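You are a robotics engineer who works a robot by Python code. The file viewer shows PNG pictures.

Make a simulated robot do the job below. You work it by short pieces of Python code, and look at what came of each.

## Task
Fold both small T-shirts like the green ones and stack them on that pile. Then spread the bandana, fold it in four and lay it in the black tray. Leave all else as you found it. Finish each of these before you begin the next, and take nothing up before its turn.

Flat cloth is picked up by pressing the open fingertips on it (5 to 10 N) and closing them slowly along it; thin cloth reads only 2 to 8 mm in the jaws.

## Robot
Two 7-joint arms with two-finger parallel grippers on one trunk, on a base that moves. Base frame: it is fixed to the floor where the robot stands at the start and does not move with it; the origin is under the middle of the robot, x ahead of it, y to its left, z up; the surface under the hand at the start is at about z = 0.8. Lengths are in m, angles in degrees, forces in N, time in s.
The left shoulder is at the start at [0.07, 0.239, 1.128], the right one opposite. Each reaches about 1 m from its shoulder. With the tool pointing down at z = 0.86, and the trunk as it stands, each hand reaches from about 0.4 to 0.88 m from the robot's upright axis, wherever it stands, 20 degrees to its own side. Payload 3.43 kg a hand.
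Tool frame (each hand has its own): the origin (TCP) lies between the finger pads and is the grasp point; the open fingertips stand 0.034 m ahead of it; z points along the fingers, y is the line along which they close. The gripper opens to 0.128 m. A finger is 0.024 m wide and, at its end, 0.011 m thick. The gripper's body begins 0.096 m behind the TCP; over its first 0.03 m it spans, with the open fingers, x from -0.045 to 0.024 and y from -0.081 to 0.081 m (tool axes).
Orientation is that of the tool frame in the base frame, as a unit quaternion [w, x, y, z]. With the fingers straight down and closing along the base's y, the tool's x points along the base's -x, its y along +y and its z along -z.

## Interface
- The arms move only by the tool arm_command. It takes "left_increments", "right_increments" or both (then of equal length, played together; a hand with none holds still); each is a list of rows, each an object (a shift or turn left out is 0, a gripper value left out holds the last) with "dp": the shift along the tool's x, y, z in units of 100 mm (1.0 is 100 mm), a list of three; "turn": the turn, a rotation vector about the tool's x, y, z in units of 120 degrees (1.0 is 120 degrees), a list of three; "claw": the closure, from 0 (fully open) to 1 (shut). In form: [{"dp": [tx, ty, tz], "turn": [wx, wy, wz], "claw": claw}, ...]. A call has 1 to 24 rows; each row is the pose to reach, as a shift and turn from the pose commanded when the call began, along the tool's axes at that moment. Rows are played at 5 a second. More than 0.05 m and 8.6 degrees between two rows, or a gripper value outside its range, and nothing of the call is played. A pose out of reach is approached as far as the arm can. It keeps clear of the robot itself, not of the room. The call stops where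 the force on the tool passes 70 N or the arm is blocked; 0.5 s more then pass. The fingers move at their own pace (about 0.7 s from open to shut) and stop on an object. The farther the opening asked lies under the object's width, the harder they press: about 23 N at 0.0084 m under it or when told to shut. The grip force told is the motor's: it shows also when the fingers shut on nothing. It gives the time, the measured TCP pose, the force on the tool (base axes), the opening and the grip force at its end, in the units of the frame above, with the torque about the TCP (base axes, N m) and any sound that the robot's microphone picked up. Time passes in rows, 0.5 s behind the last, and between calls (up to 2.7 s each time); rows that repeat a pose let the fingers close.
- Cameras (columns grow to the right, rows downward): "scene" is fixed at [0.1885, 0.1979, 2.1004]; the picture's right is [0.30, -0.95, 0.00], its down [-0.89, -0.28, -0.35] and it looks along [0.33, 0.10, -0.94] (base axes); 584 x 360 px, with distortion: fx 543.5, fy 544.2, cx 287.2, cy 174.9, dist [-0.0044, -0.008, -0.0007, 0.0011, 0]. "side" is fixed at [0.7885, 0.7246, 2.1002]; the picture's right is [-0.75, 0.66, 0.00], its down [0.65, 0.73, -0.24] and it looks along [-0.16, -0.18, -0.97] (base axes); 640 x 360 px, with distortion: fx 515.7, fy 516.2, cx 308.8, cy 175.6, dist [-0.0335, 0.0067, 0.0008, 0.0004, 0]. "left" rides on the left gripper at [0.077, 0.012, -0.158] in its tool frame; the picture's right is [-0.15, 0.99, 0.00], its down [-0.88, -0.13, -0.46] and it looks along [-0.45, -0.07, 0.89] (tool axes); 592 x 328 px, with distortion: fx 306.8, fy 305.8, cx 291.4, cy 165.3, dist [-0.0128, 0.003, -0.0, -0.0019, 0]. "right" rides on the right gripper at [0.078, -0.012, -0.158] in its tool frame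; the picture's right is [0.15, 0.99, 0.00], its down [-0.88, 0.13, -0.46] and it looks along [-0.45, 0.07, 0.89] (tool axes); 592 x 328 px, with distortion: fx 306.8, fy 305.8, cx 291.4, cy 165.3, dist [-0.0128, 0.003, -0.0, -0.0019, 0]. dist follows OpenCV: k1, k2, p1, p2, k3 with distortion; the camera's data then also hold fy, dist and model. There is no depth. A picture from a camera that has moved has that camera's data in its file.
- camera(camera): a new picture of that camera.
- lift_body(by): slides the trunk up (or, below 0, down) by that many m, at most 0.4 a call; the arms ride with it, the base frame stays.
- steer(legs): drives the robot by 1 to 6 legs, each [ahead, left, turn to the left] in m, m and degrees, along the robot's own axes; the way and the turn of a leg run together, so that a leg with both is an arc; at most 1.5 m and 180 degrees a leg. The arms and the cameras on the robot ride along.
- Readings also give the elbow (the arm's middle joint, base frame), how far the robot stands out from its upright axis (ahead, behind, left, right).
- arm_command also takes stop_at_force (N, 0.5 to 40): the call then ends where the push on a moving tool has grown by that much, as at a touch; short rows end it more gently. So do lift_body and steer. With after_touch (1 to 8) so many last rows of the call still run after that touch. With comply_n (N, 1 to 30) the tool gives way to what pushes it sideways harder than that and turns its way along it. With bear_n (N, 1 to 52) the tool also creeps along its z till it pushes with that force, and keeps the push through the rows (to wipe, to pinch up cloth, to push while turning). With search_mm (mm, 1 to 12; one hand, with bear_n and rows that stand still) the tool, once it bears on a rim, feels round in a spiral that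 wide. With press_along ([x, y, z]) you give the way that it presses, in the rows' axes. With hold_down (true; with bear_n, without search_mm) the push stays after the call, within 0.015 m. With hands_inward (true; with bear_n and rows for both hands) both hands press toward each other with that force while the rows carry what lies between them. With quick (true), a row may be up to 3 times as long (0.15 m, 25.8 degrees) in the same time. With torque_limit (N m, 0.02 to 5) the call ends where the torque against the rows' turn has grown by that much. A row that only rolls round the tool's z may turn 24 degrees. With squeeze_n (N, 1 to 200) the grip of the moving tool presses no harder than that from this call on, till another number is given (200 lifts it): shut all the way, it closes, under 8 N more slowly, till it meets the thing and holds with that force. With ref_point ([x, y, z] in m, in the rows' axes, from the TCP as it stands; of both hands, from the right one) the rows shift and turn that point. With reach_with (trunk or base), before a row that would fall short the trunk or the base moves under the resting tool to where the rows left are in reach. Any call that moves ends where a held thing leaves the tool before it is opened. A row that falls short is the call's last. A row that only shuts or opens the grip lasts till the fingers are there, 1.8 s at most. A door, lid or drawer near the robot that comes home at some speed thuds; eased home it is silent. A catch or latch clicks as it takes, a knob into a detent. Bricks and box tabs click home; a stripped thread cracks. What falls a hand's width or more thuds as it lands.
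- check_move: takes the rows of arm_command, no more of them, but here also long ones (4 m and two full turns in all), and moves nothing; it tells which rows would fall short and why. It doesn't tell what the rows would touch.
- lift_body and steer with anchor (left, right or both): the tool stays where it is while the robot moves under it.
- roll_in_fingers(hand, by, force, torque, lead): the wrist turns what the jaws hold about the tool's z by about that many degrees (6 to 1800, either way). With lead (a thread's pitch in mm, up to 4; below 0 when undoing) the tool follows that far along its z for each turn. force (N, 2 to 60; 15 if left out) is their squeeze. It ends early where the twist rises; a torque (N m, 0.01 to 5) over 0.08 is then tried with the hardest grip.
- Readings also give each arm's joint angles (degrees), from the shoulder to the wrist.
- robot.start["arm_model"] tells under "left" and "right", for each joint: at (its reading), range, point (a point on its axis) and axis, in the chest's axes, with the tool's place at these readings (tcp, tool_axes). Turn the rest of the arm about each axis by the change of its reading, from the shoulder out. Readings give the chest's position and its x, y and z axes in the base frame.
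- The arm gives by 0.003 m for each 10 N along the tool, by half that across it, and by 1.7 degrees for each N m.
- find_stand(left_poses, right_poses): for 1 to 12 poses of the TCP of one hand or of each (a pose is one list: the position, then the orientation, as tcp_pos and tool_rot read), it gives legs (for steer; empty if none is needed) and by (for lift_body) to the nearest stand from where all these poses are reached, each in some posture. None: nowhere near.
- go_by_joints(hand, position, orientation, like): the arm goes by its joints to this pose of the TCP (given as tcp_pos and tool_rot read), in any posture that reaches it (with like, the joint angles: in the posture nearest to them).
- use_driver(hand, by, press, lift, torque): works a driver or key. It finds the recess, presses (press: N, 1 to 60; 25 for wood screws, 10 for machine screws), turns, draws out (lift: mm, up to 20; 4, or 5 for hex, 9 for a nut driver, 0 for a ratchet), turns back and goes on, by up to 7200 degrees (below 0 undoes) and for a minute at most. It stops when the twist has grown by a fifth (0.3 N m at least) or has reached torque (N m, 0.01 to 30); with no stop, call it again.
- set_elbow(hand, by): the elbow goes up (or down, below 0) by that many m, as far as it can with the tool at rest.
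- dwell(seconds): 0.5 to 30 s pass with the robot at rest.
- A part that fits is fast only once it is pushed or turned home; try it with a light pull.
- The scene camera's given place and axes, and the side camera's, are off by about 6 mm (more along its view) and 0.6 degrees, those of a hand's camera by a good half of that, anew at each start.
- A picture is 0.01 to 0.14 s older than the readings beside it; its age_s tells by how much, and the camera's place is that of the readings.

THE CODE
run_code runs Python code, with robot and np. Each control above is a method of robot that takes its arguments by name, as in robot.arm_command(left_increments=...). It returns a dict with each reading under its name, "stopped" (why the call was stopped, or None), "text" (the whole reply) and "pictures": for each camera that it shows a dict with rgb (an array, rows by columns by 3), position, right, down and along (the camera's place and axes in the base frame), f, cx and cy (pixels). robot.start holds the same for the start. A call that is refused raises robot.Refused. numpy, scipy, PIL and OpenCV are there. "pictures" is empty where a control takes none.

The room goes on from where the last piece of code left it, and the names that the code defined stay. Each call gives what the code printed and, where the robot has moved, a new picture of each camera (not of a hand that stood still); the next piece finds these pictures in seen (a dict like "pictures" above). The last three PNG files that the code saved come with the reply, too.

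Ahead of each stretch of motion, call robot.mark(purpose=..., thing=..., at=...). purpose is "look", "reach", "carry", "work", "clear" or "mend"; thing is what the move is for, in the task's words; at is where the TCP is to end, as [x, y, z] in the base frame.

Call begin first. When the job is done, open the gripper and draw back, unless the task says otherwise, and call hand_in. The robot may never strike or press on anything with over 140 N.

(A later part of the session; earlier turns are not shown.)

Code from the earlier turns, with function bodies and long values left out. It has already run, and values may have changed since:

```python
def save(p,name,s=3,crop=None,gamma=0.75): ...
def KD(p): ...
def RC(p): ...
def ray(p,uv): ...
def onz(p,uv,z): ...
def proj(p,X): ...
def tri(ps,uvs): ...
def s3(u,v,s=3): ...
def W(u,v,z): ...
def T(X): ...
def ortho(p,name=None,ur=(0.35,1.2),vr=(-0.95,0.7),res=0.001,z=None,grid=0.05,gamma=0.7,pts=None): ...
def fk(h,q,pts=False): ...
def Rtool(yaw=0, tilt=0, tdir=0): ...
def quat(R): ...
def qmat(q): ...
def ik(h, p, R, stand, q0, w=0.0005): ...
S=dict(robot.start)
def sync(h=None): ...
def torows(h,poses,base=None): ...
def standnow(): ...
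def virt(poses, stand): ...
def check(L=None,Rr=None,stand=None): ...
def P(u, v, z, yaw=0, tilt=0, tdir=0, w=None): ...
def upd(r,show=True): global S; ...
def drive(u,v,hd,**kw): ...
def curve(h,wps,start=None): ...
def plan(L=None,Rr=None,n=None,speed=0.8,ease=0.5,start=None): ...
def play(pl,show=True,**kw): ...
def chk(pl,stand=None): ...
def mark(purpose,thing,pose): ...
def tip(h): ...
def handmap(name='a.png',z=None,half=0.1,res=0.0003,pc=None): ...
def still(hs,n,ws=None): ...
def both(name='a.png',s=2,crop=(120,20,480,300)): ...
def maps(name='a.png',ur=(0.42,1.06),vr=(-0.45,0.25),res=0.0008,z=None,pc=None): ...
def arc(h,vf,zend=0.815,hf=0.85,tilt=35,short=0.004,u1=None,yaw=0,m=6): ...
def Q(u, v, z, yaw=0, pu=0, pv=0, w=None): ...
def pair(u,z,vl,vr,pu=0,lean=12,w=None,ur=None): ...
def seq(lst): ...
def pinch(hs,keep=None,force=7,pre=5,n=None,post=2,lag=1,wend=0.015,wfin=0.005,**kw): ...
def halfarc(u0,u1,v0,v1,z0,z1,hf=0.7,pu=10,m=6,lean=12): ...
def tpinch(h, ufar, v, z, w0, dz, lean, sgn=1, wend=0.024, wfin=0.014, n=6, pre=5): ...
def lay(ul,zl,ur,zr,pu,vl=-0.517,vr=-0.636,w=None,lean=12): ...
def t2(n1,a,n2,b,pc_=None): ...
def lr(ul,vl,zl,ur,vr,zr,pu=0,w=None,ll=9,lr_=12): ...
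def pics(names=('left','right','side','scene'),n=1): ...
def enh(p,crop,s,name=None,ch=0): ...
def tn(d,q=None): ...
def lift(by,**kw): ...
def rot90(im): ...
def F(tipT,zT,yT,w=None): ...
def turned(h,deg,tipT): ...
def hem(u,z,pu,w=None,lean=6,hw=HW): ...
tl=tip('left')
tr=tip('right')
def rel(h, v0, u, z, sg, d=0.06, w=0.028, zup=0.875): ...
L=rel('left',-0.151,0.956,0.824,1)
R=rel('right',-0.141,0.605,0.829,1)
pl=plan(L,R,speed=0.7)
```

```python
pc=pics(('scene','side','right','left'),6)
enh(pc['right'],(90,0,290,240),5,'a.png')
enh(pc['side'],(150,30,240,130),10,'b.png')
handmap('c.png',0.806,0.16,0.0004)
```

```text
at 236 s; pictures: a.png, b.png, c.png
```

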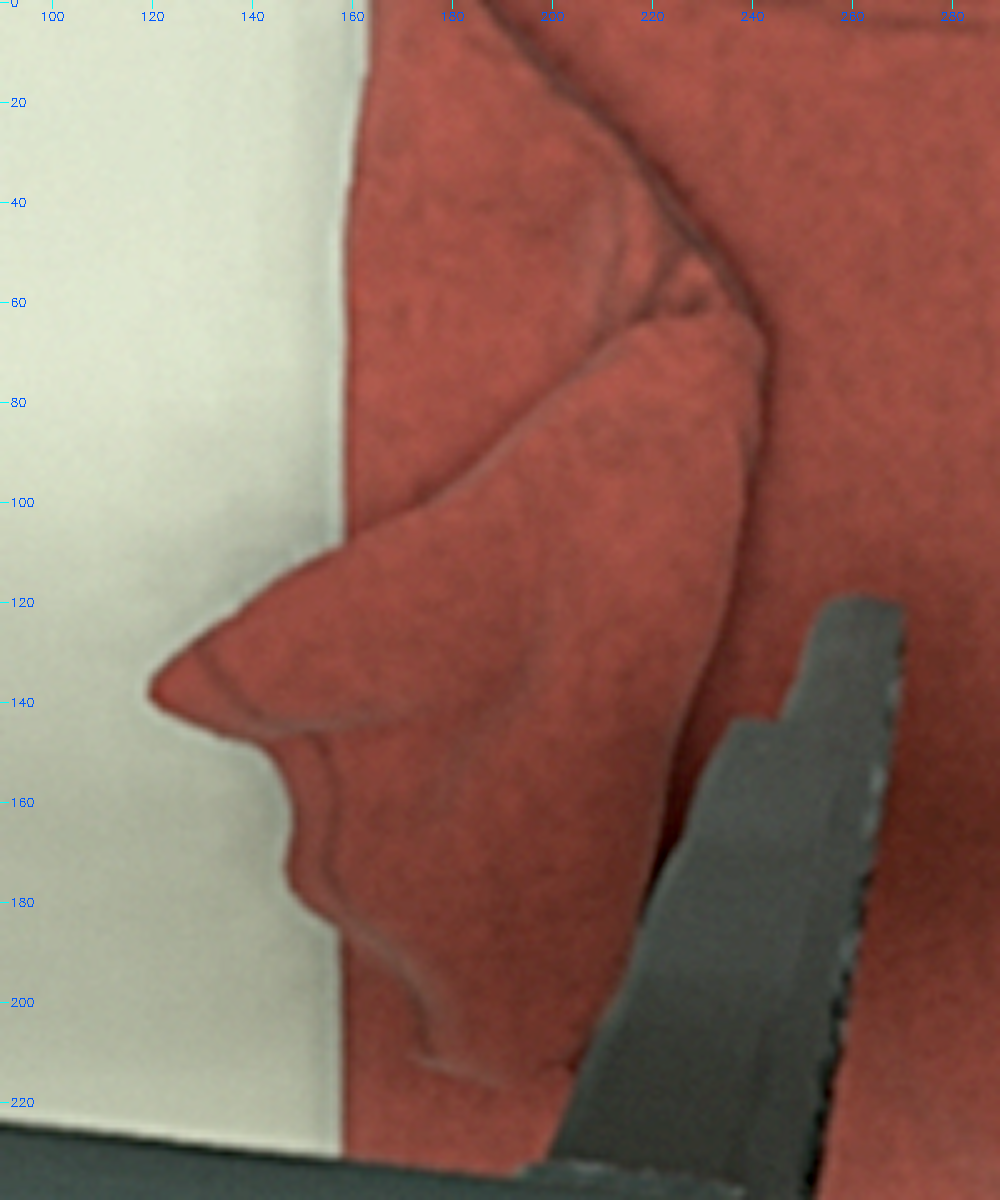

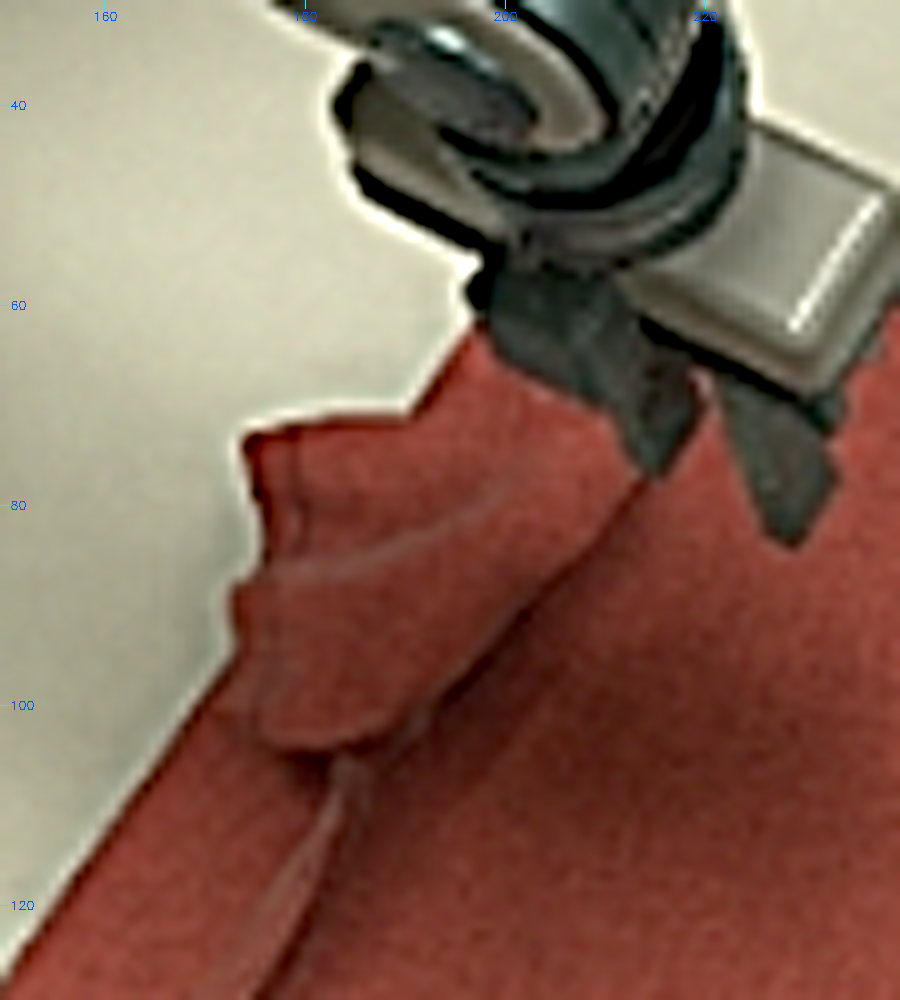

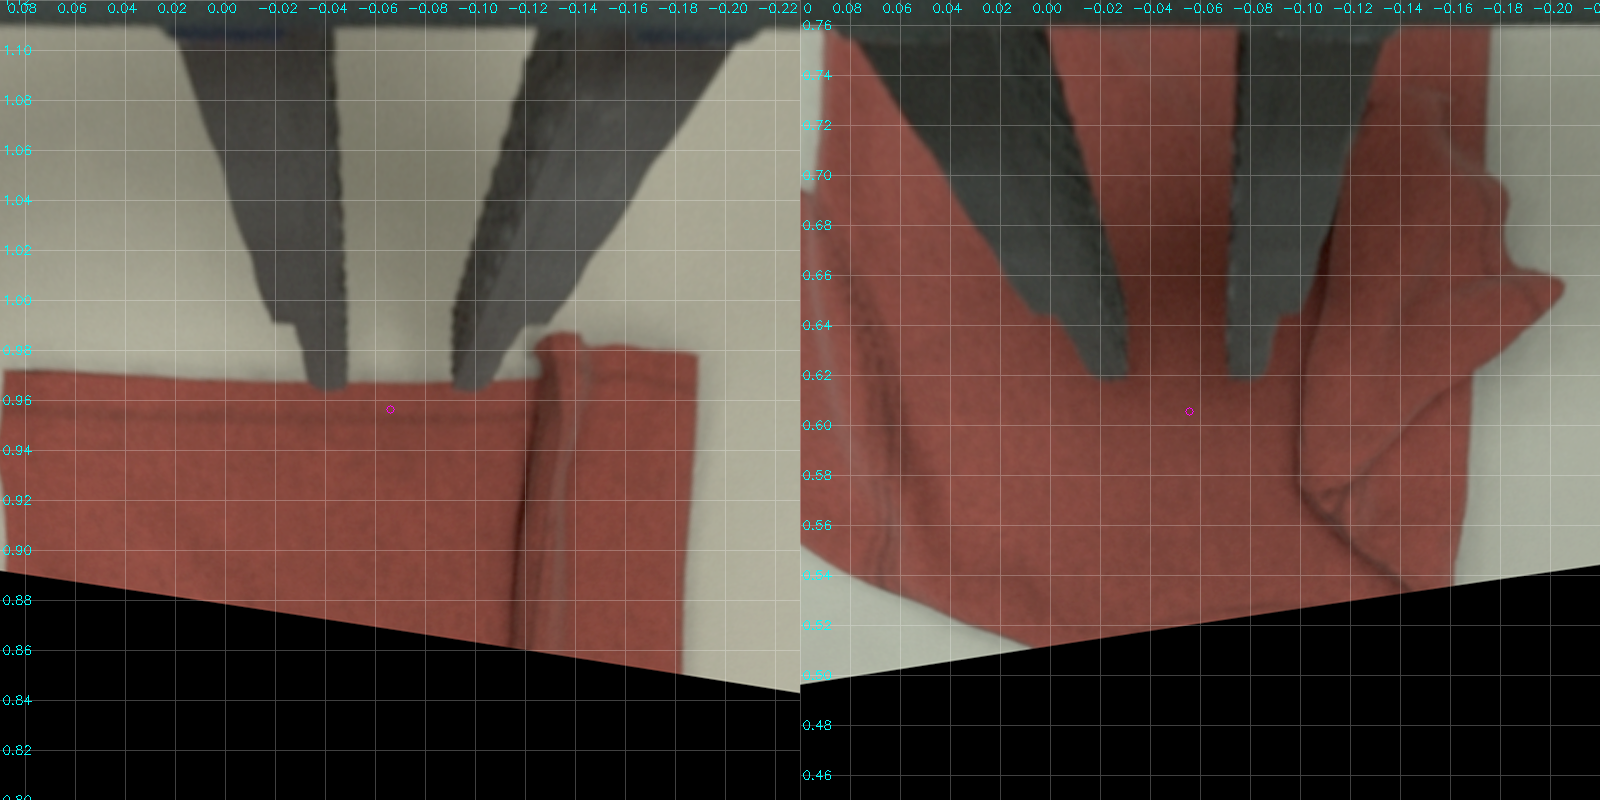

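```python
print(tn({'right':(119,138),'side':(173.5,73)}))
print(tn({'right':(147,176),'side':(172.5,89)}))
print(tn({'right':(143,148),'side':(176,82)}))
print(tn({'right':(188,216),'side':(180,105)}))
print('ref left sleeve tip');enh(pc['scene'],(370,170,430,240),10,'a.png')
print(tn({'right':(119,138),'scene':(406,202)}))
print(tn({'right':(119,138),'side':(173.5,73),'scene':(406,202)}))
```

```text
(array([ 0.6384, -0.1884,  0.8406]), [[-1.4, -0.0], [0.3, 0.2]])
(array([ 0.6761, -0.1718,  0.8313]), [[-0.0, 0.0], [-0.0, -0.0]])
(array([ 0.6529, -0.1769,  0.8243]), [[-0.5, 0.0], [0.1, 0.1]])
(array([ 0.7072, -0.1308,  0.8389]), [[3.9, -0.7], [-1.2, -0.6]])
ref left sleeve tip
(array([ 0.6301, -0.1837,  0.8504]), [[-2.8, -4.4], [-1.0, -1.3]])
(array([ 0.6361, -0.1897,  0.8368]), [[-1.0, -4.7], [0.7, -0.1], [0.0, -2.0]])
at 236 s; pictures: a.png
```

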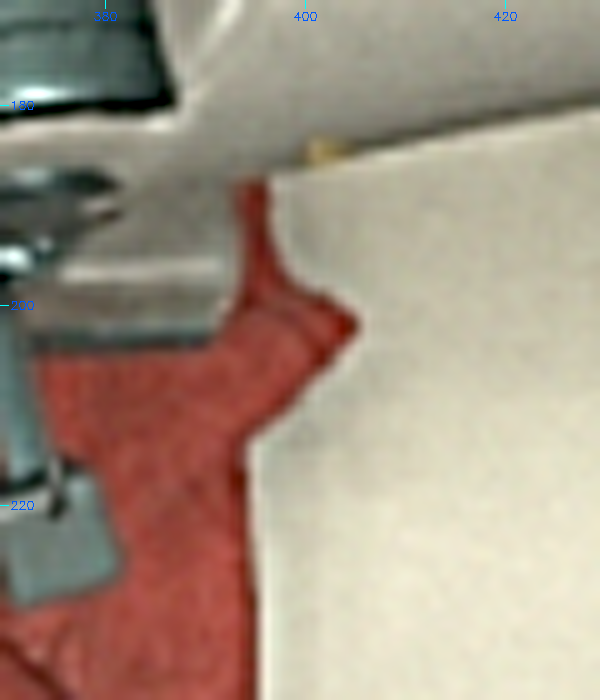

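```python
R=[P(0.62,-0.13,0.895,0,20,90,0.036),P(0.64,-0.205,0.875,0,40,90,0.04),P(0.645,-0.217,0.84,0,45,90,0.04),P(0.645,-0.20,0.8275,0,45,90,0.04),P(0.645,-0.171,0.8275,0,45,90,0.04)]
print(np.round(T(R[-1][1][:,2]),2))
pl=plan(None,R,speed=0.75);print(chk(pl))
mark('reach','red T-shirt: right sleeve tip',R[-1])
if 'every row' in chk(pl):
    r=play(pl)
    pc=pics(('scene','side','right'),4)
    enh(pc['right'],(140,0,440,260),4,'a.png')
    enh(pc['side'],(130,20,250,130),8,'b.png')
```

```text
[ 0.    0.71 -0.71]
N=10 every row is in reach
t=238.9 stop=None
  left tip=[ 0.9559 -0.0671  0.8749] F=[ 1.7 -0.5 -0.5] open=0.0291 g=0.0
  right tip=[ 0.6452 -0.1706  0.8274] F=[ 0.9  0.  -0.8] open=0.0386 g=0.1
at 239 s; pictures: scene, right, side, a.png, b.png
```

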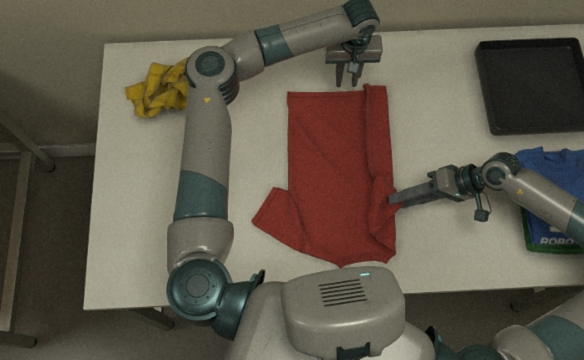

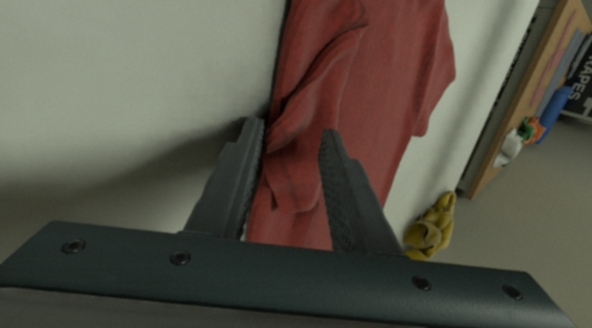

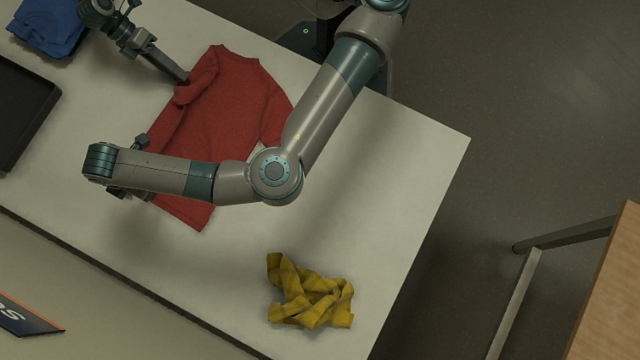

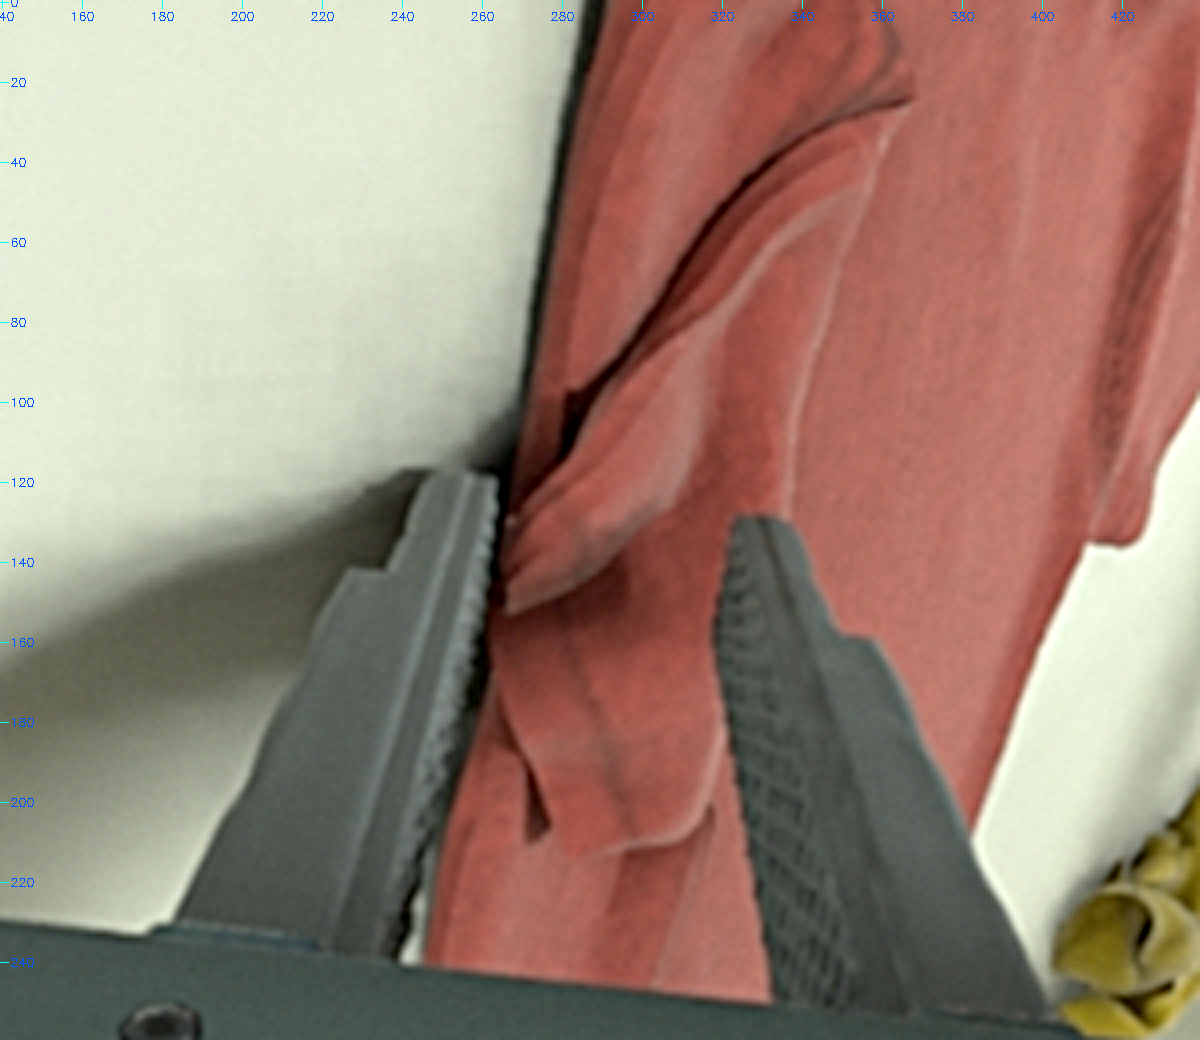

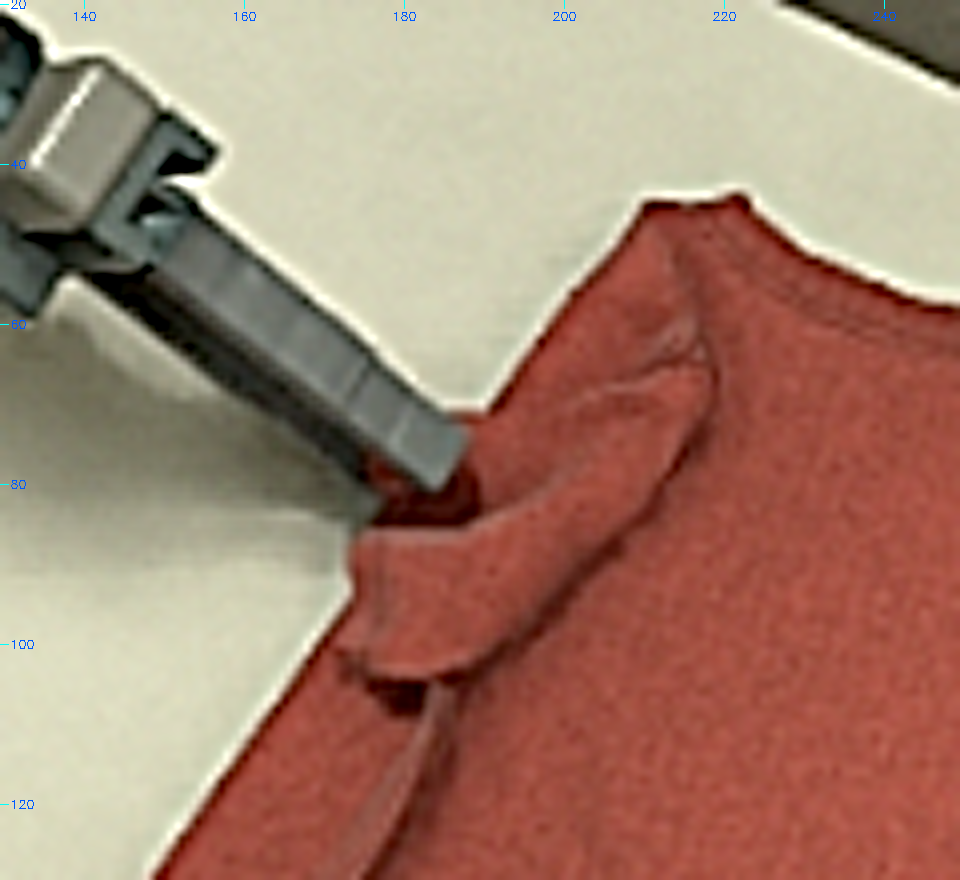

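```python
g=P(0.643,-0.166,0.8275,0,45,90,0.0)
rows=[P(0.644,-0.169,0.8275,0,45,90,0.026),P(0.643,-0.167,0.8275,0,45,90,0.014),g,g]
mark('reach','red T-shirt: right sleeve tip',g)
r=play({'right':rows})
if S['right_opening']>0.0012:
    R=[P(0.642,-0.155,0.852,0,36,90),P(0.64,-0.125,0.873,0,22,90),P(0.637,-0.085,0.875,0,5,90),P(0.634,-0.05,0.857,0,14,-90),P(0.632,-0.027,0.832,0,30,-90),P(0.632,-0.022,0.822,0,35,-90)]
    L=[P(0.95,0.06,0.85,0,0,0,0.032)]
    pl=plan(L,R,speed=0.8);print(chk(pl))
    mark('work','red T-shirt: turn the right sleeve inward',R[-1])
    if 'every row' in chk(pl): r=play(pl)
both('b.png',s=2,crop=(60,0,540,328))
maps('m.png',(0.42,1.06),(-0.40,0.25),0.0008,0.806)
```

```text
t=240.3 stop=None
  left tip=[ 0.956  -0.067   0.8749] F=[ 1.6 -0.5 -0.5] open=0.0291 g=0.1
  right tip=[ 0.6432 -0.1656  0.827 ] F=[ 0.6 -0.  -0.6] open=0.0028 g=22.9
N=13 every row is in reach
t=244.2 stop=None
  left tip=[0.9508 0.0605 0.8496] F=[ 1.2 -1.2 -1.4] open=0.0319 g=0.0
  right tip=[ 0.6323 -0.0218  0.8211] F=[-0.6  0.6  0.3] open=0.0028 g=22.9
at 244 s; pictures: scene, right, left, side, b.png, m.png
```

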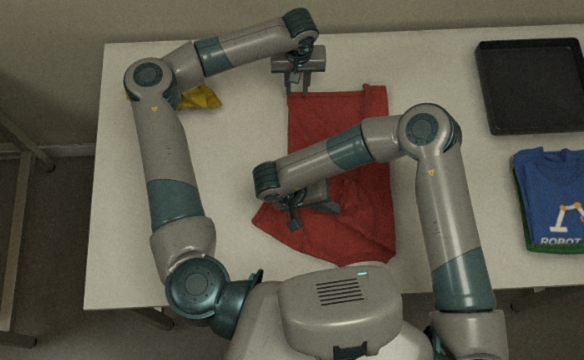

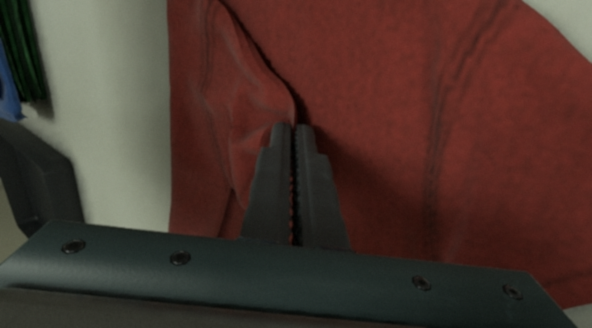

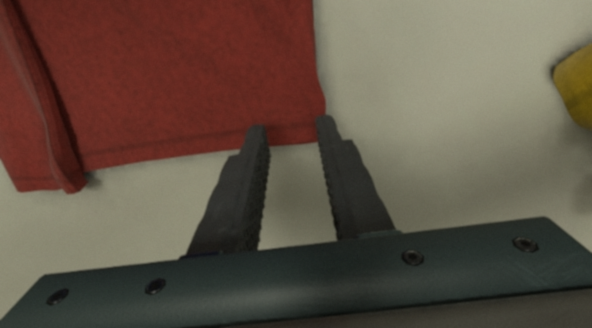

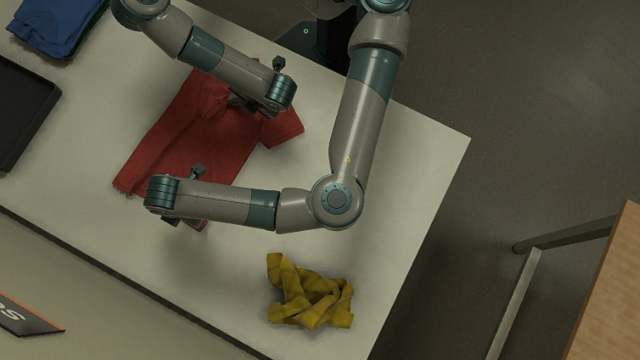

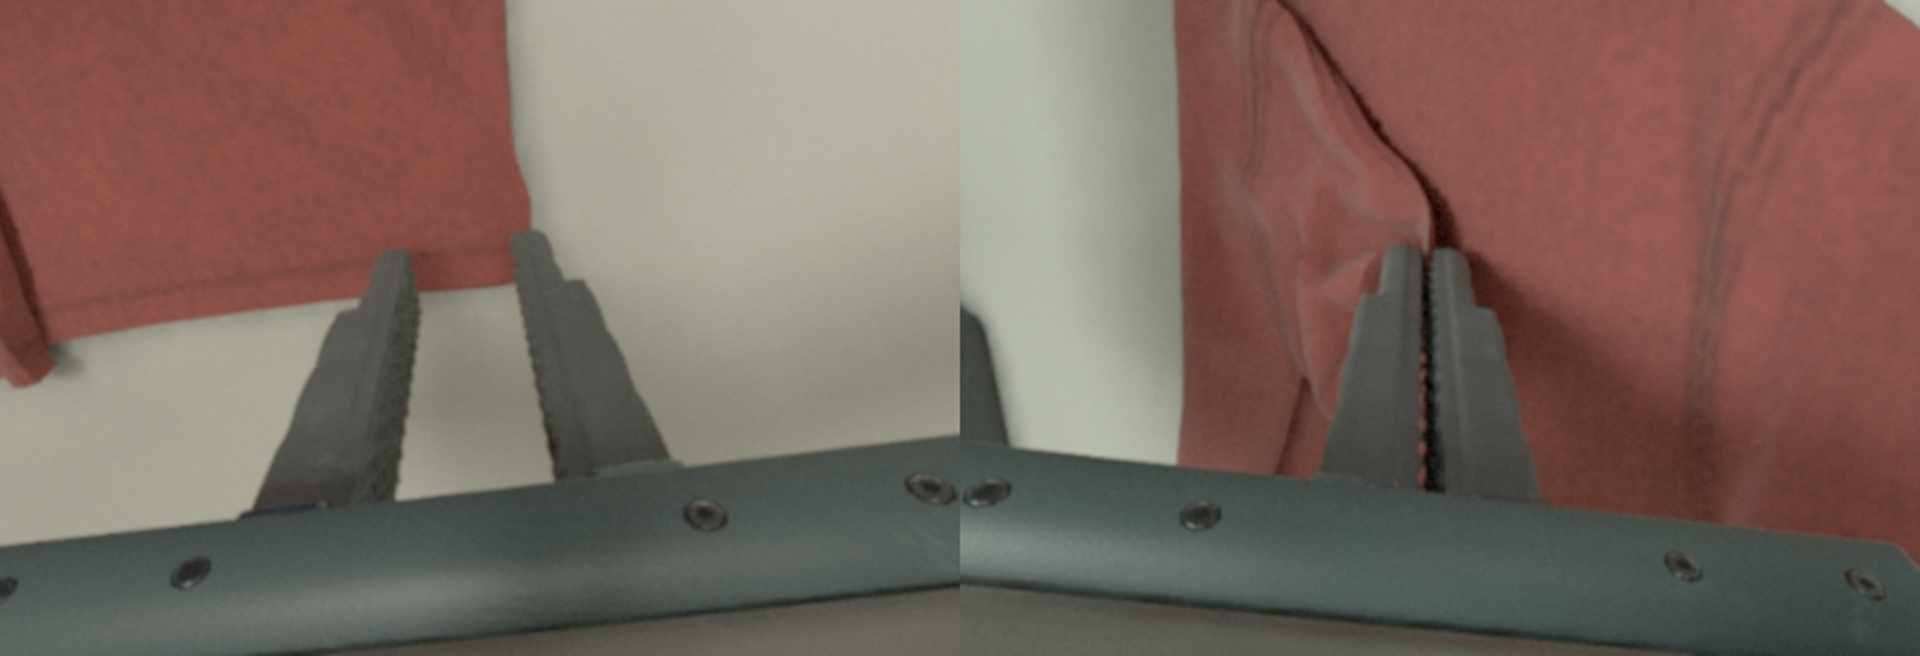

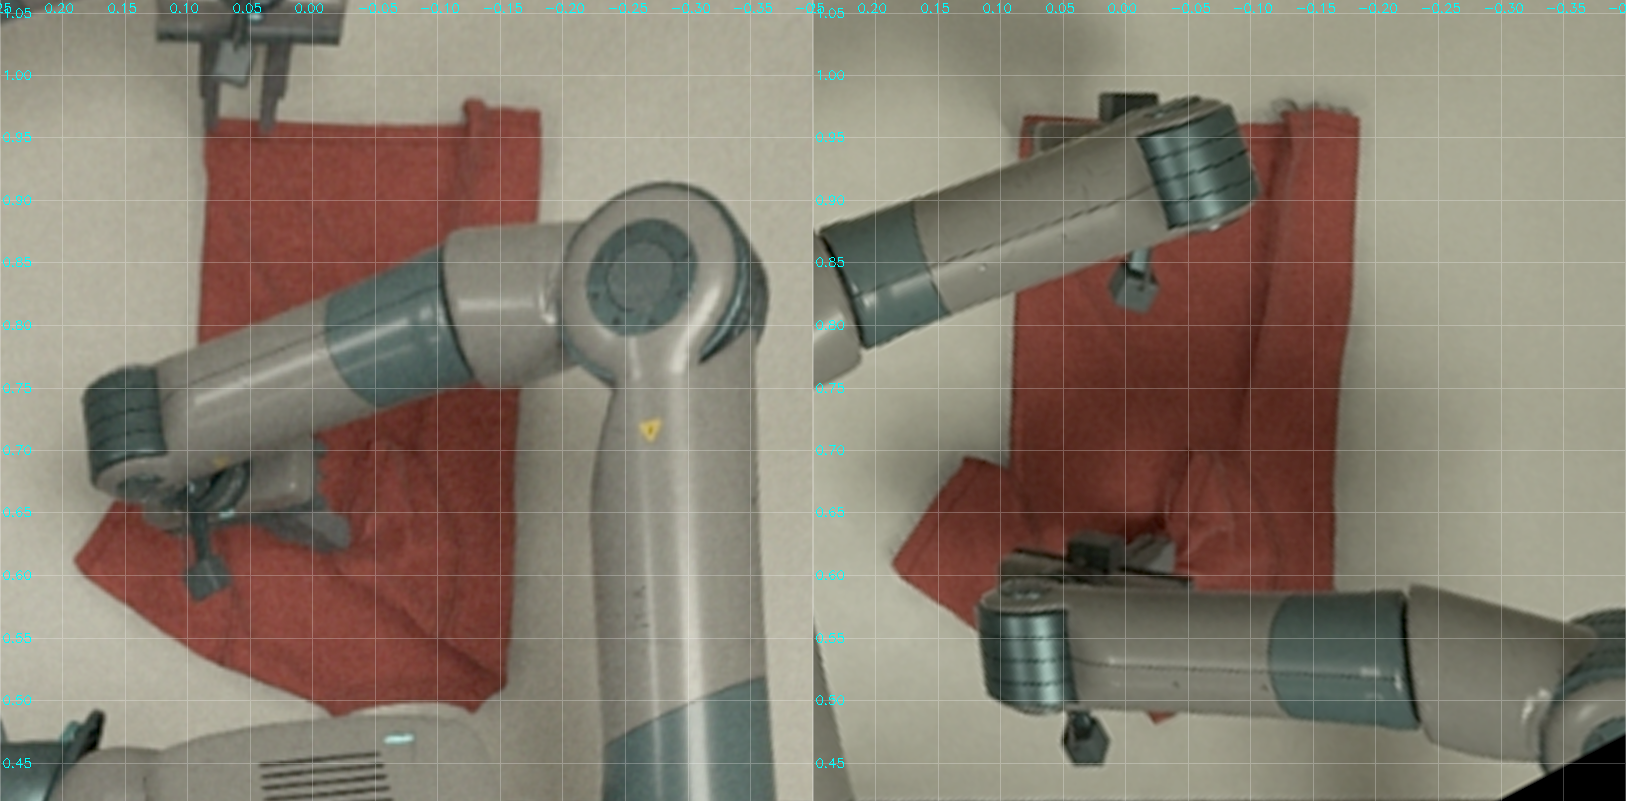

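```python
R=[P(0.632,-0.014,0.822,0,30,-90,0.012),P(0.632,-0.004,0.823,0,14,-90,0.03),P(0.632,0.015,0.823,0,6,90,0.03),P(0.63,0.05,0.826,0,10,90,0.032),P(0.622,0.10,0.845,0,5,90,0.036),P(0.615,0.157,0.835,0,0,0,0.036)]
L=[P(0.951,0.06,0.835,0,0,0,0.032)]
pl=plan(L,R,speed=0.75);print(chk(pl))
mark('reach','red T-shirt: left sleeve tip and hem corner',R[-1])
if 'every row' in chk(pl): r=play(pl)
handmap('c.png',0.804,0.12,0.0003)
maps('m.png',(0.42,1.06),(-0.30,0.35),0.0008,0.806)
```

```text
N=12 every row is in reach
t=247.2 stop=None
  left tip=[0.9519 0.0602 0.8346] F=[ 0.5 -0.4 -0.2] open=0.0319 g=0.1
  right tip=[0.6147 0.1572 0.8343] F=[ 0.4 -0.  -0.2] open=0.0347 g=0.0
at 247 s; pictures: scene, right, left, side, c.png, m.png
```

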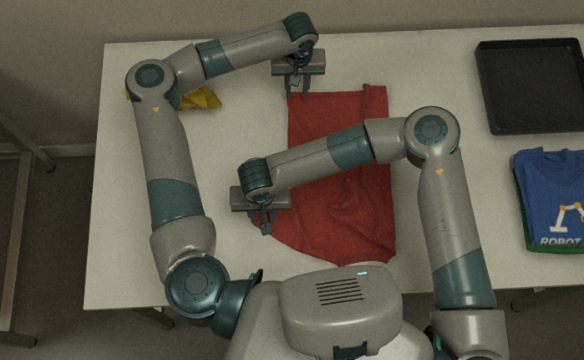

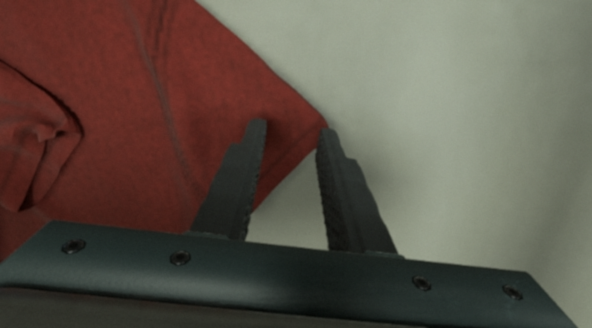

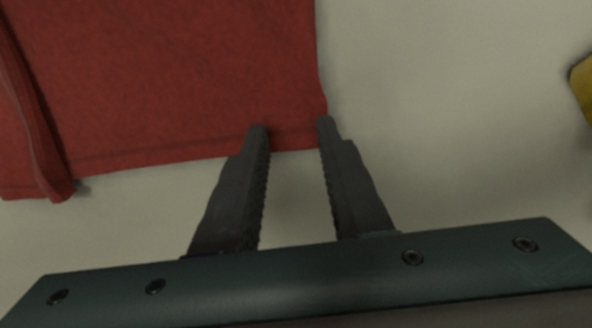

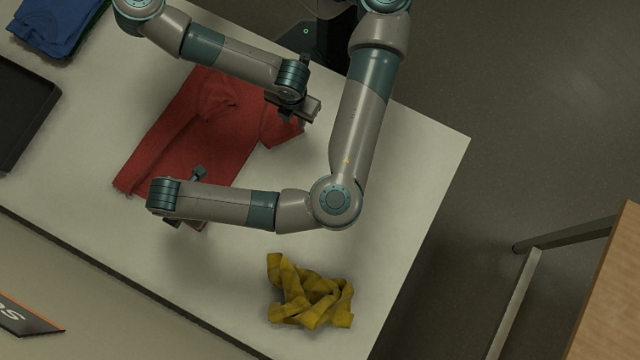

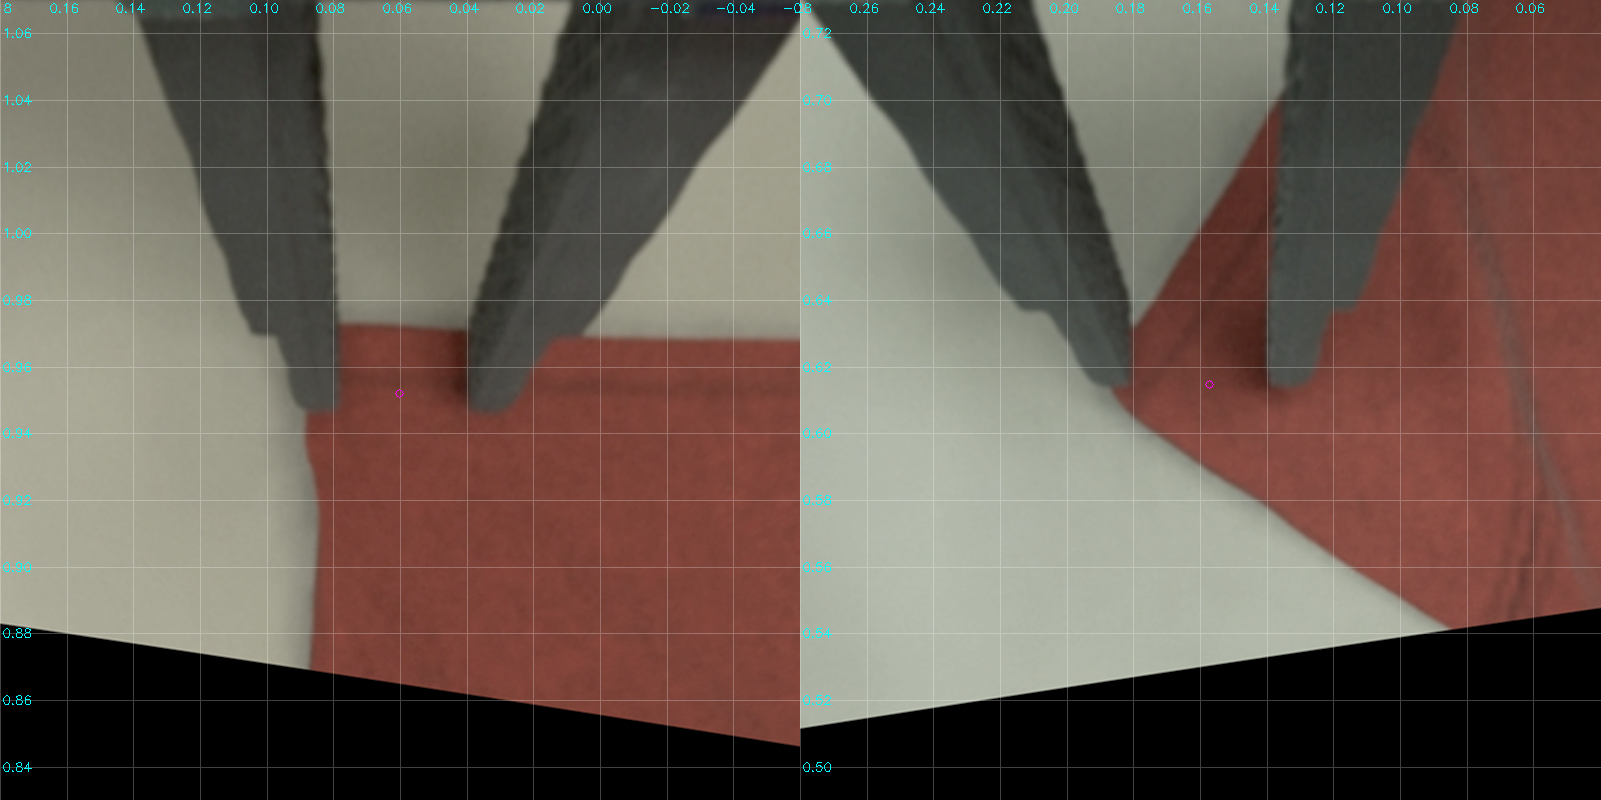

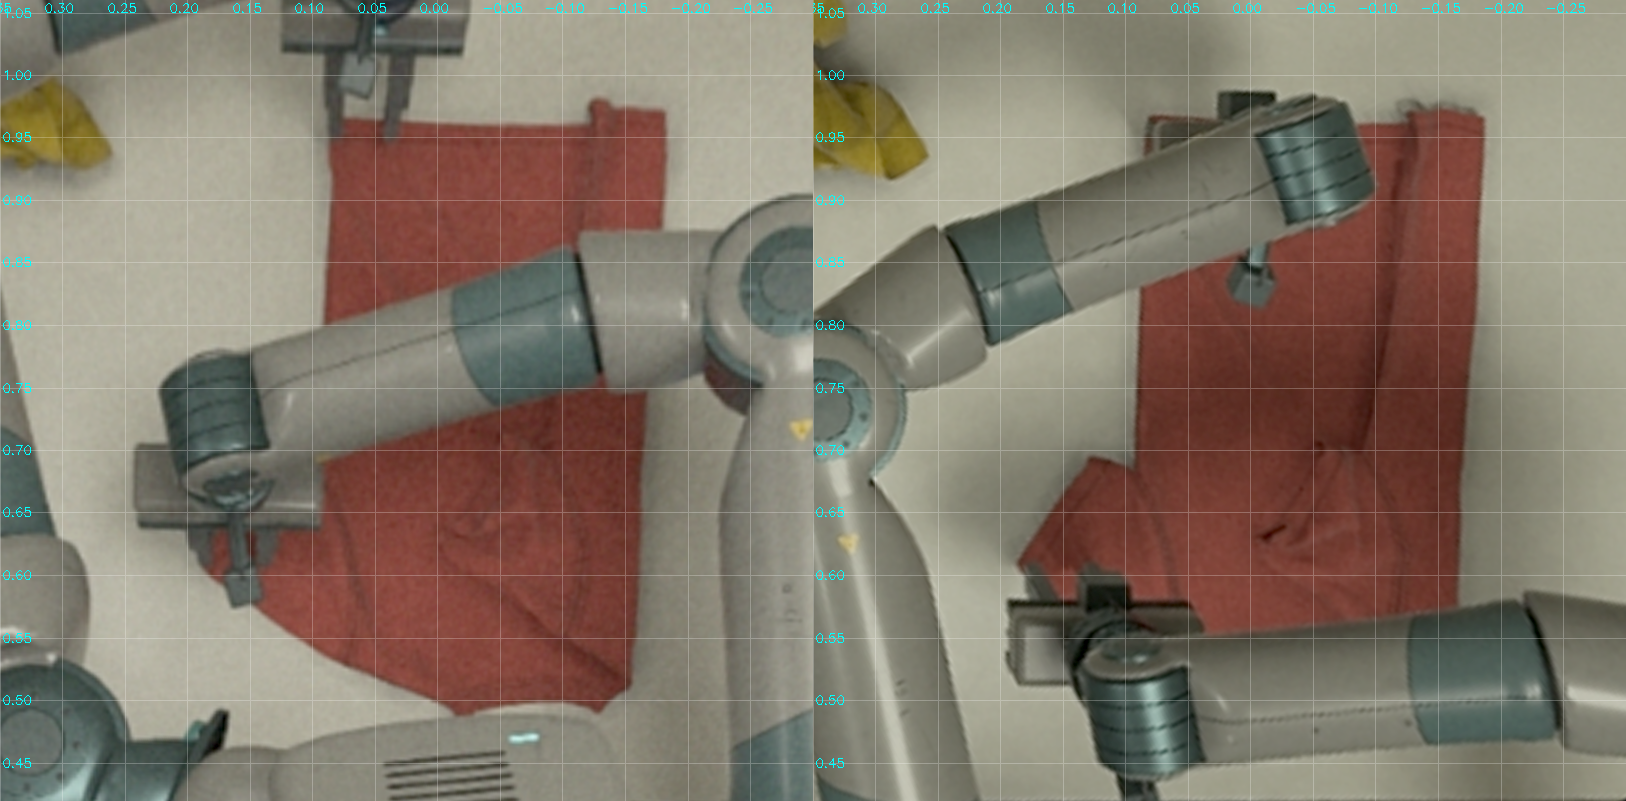

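```python
L=[P(0.953,0.060,0.809,0,0,0,0.032)];R=[P(0.614,0.154,0.809,0,0,0,0.036)]
mark('reach','red T-shirt: left sleeve tip and hem corner',R[-1])
r=play(plan(L,R,n=2),show=False)
r=pinch(['left','right'],keep={'left':(0,-1),'right':(0,-1)},force=7,pre=4)
both('b.png',s=2,crop=(60,0,540,328))
```

```text
t=255.3 stop=None
  left tip=[0.954  0.0469 0.8021] F=[0.5 1.7 7.4] open=0.0070 g=2.9
  right tip=[0.6139 0.1406 0.8022] F=[0.4 2.1 7. ] open=0.0034 g=22.6
at 255 s; pictures: scene, right, left, side, b.png
```

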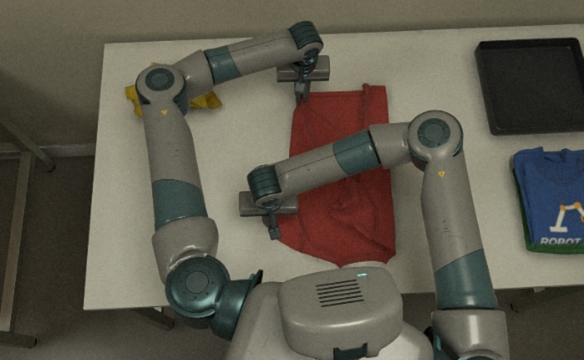

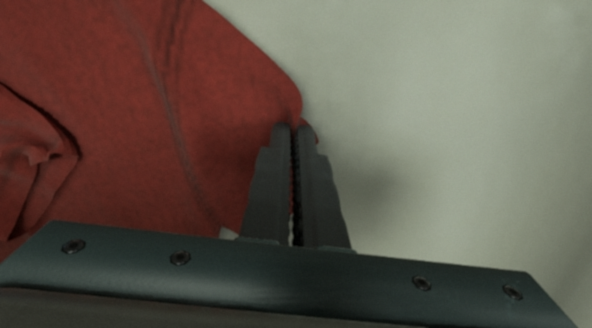

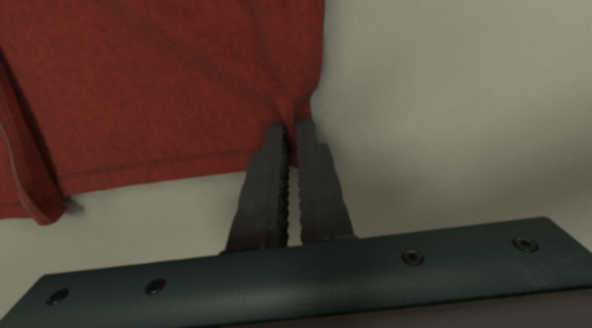

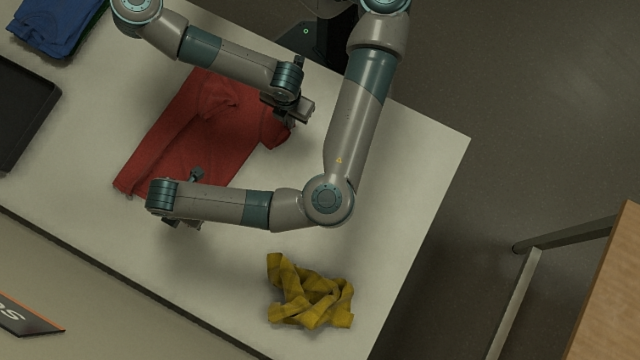

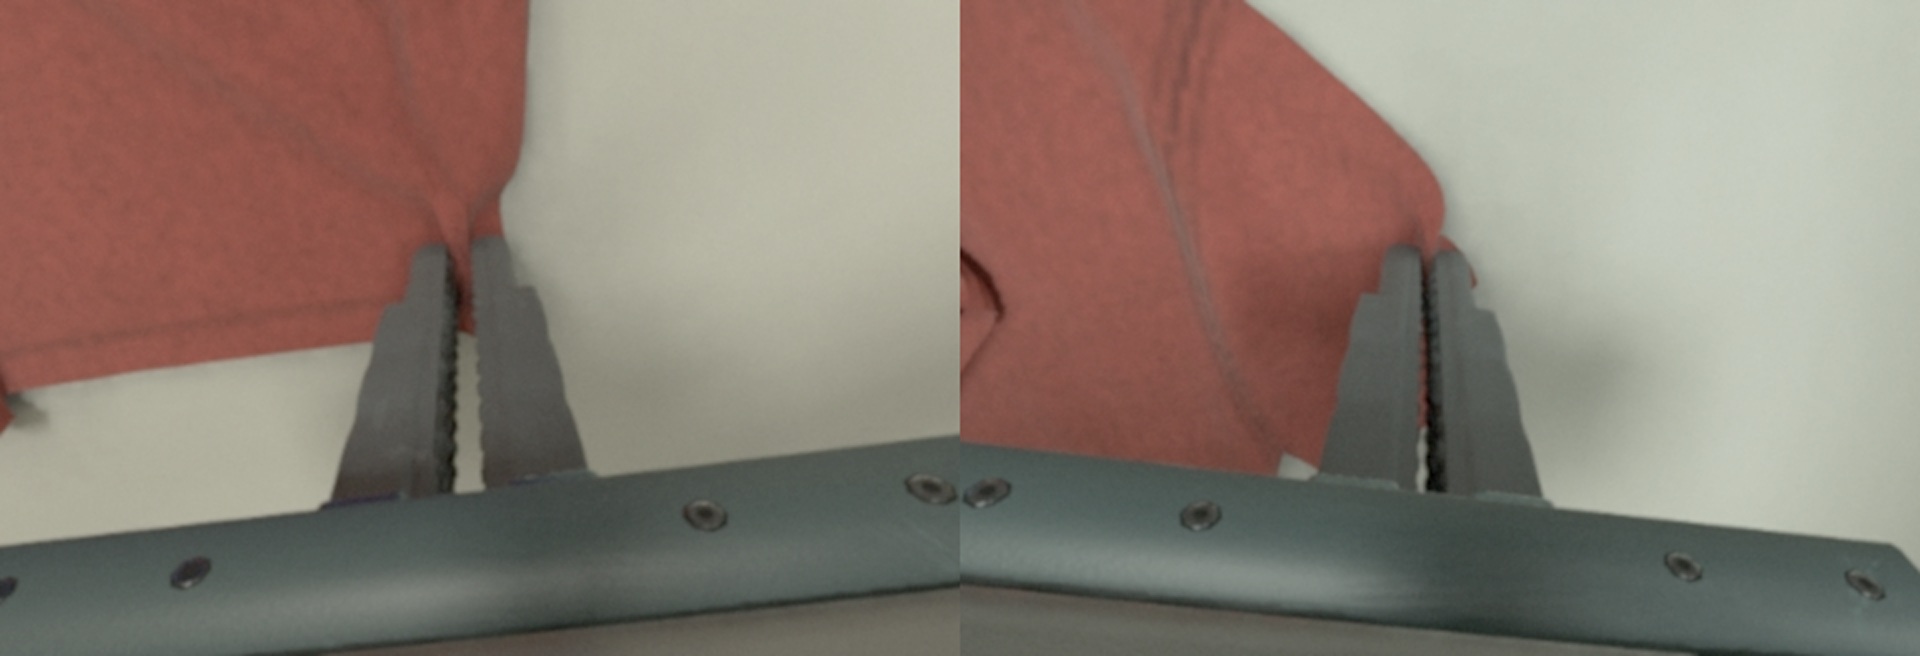

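```python
L=arc('left',0.013,short=0,zend=0.822,tilt=25,u1=0.951)
R=arc('right',0.030,short=0.002,zend=0.836,tilt=35,hf=0.8,u1=0.606)
for a in R: print(np.round(T(a[0]+0.034*a[1][:,2]),3),np.round(T(a[1][:,2]),2))
pl=plan(L,R,speed=0.7);print(chk(pl))
mark('work','red T-shirt: fold the left side in',R[-1])
if 'every row' in chk(pl): r=play(pl)
both('b.png',s=2,crop=(60,0,540,328))
maps('m.png',(0.42,1.06),(-0.40,0.25),0.0008,0.806)
```

```text
[0.613 0.125 0.852] [ 0.    0.1  -0.99]
[0.611 0.085 0.89 ] [ 0.    0.2  -0.98]
[0.61  0.03  0.908] [ 0.    0.3  -0.95]
[ 0.609 -0.025  0.901] [ 0.    0.4  -0.92]
[ 0.607 -0.064  0.875] [ 0.    0.49 -0.87]
[ 0.606 -0.079  0.836] [ 0.    0.57 -0.82]
N=11 every row is in reach
t=258.8 stop=None
  left tip=[ 0.9506 -0.0212  0.8187] F=[ 0.8 -0.2 -0.8] open=0.0031 g=21.6
  right tip=[ 0.6058 -0.0803  0.8337] F=[ 0.1  0.2 -0.7] open=0.0031 g=22.4
at 259 s; pictures: scene, right, left, side, b.png, m.png
```

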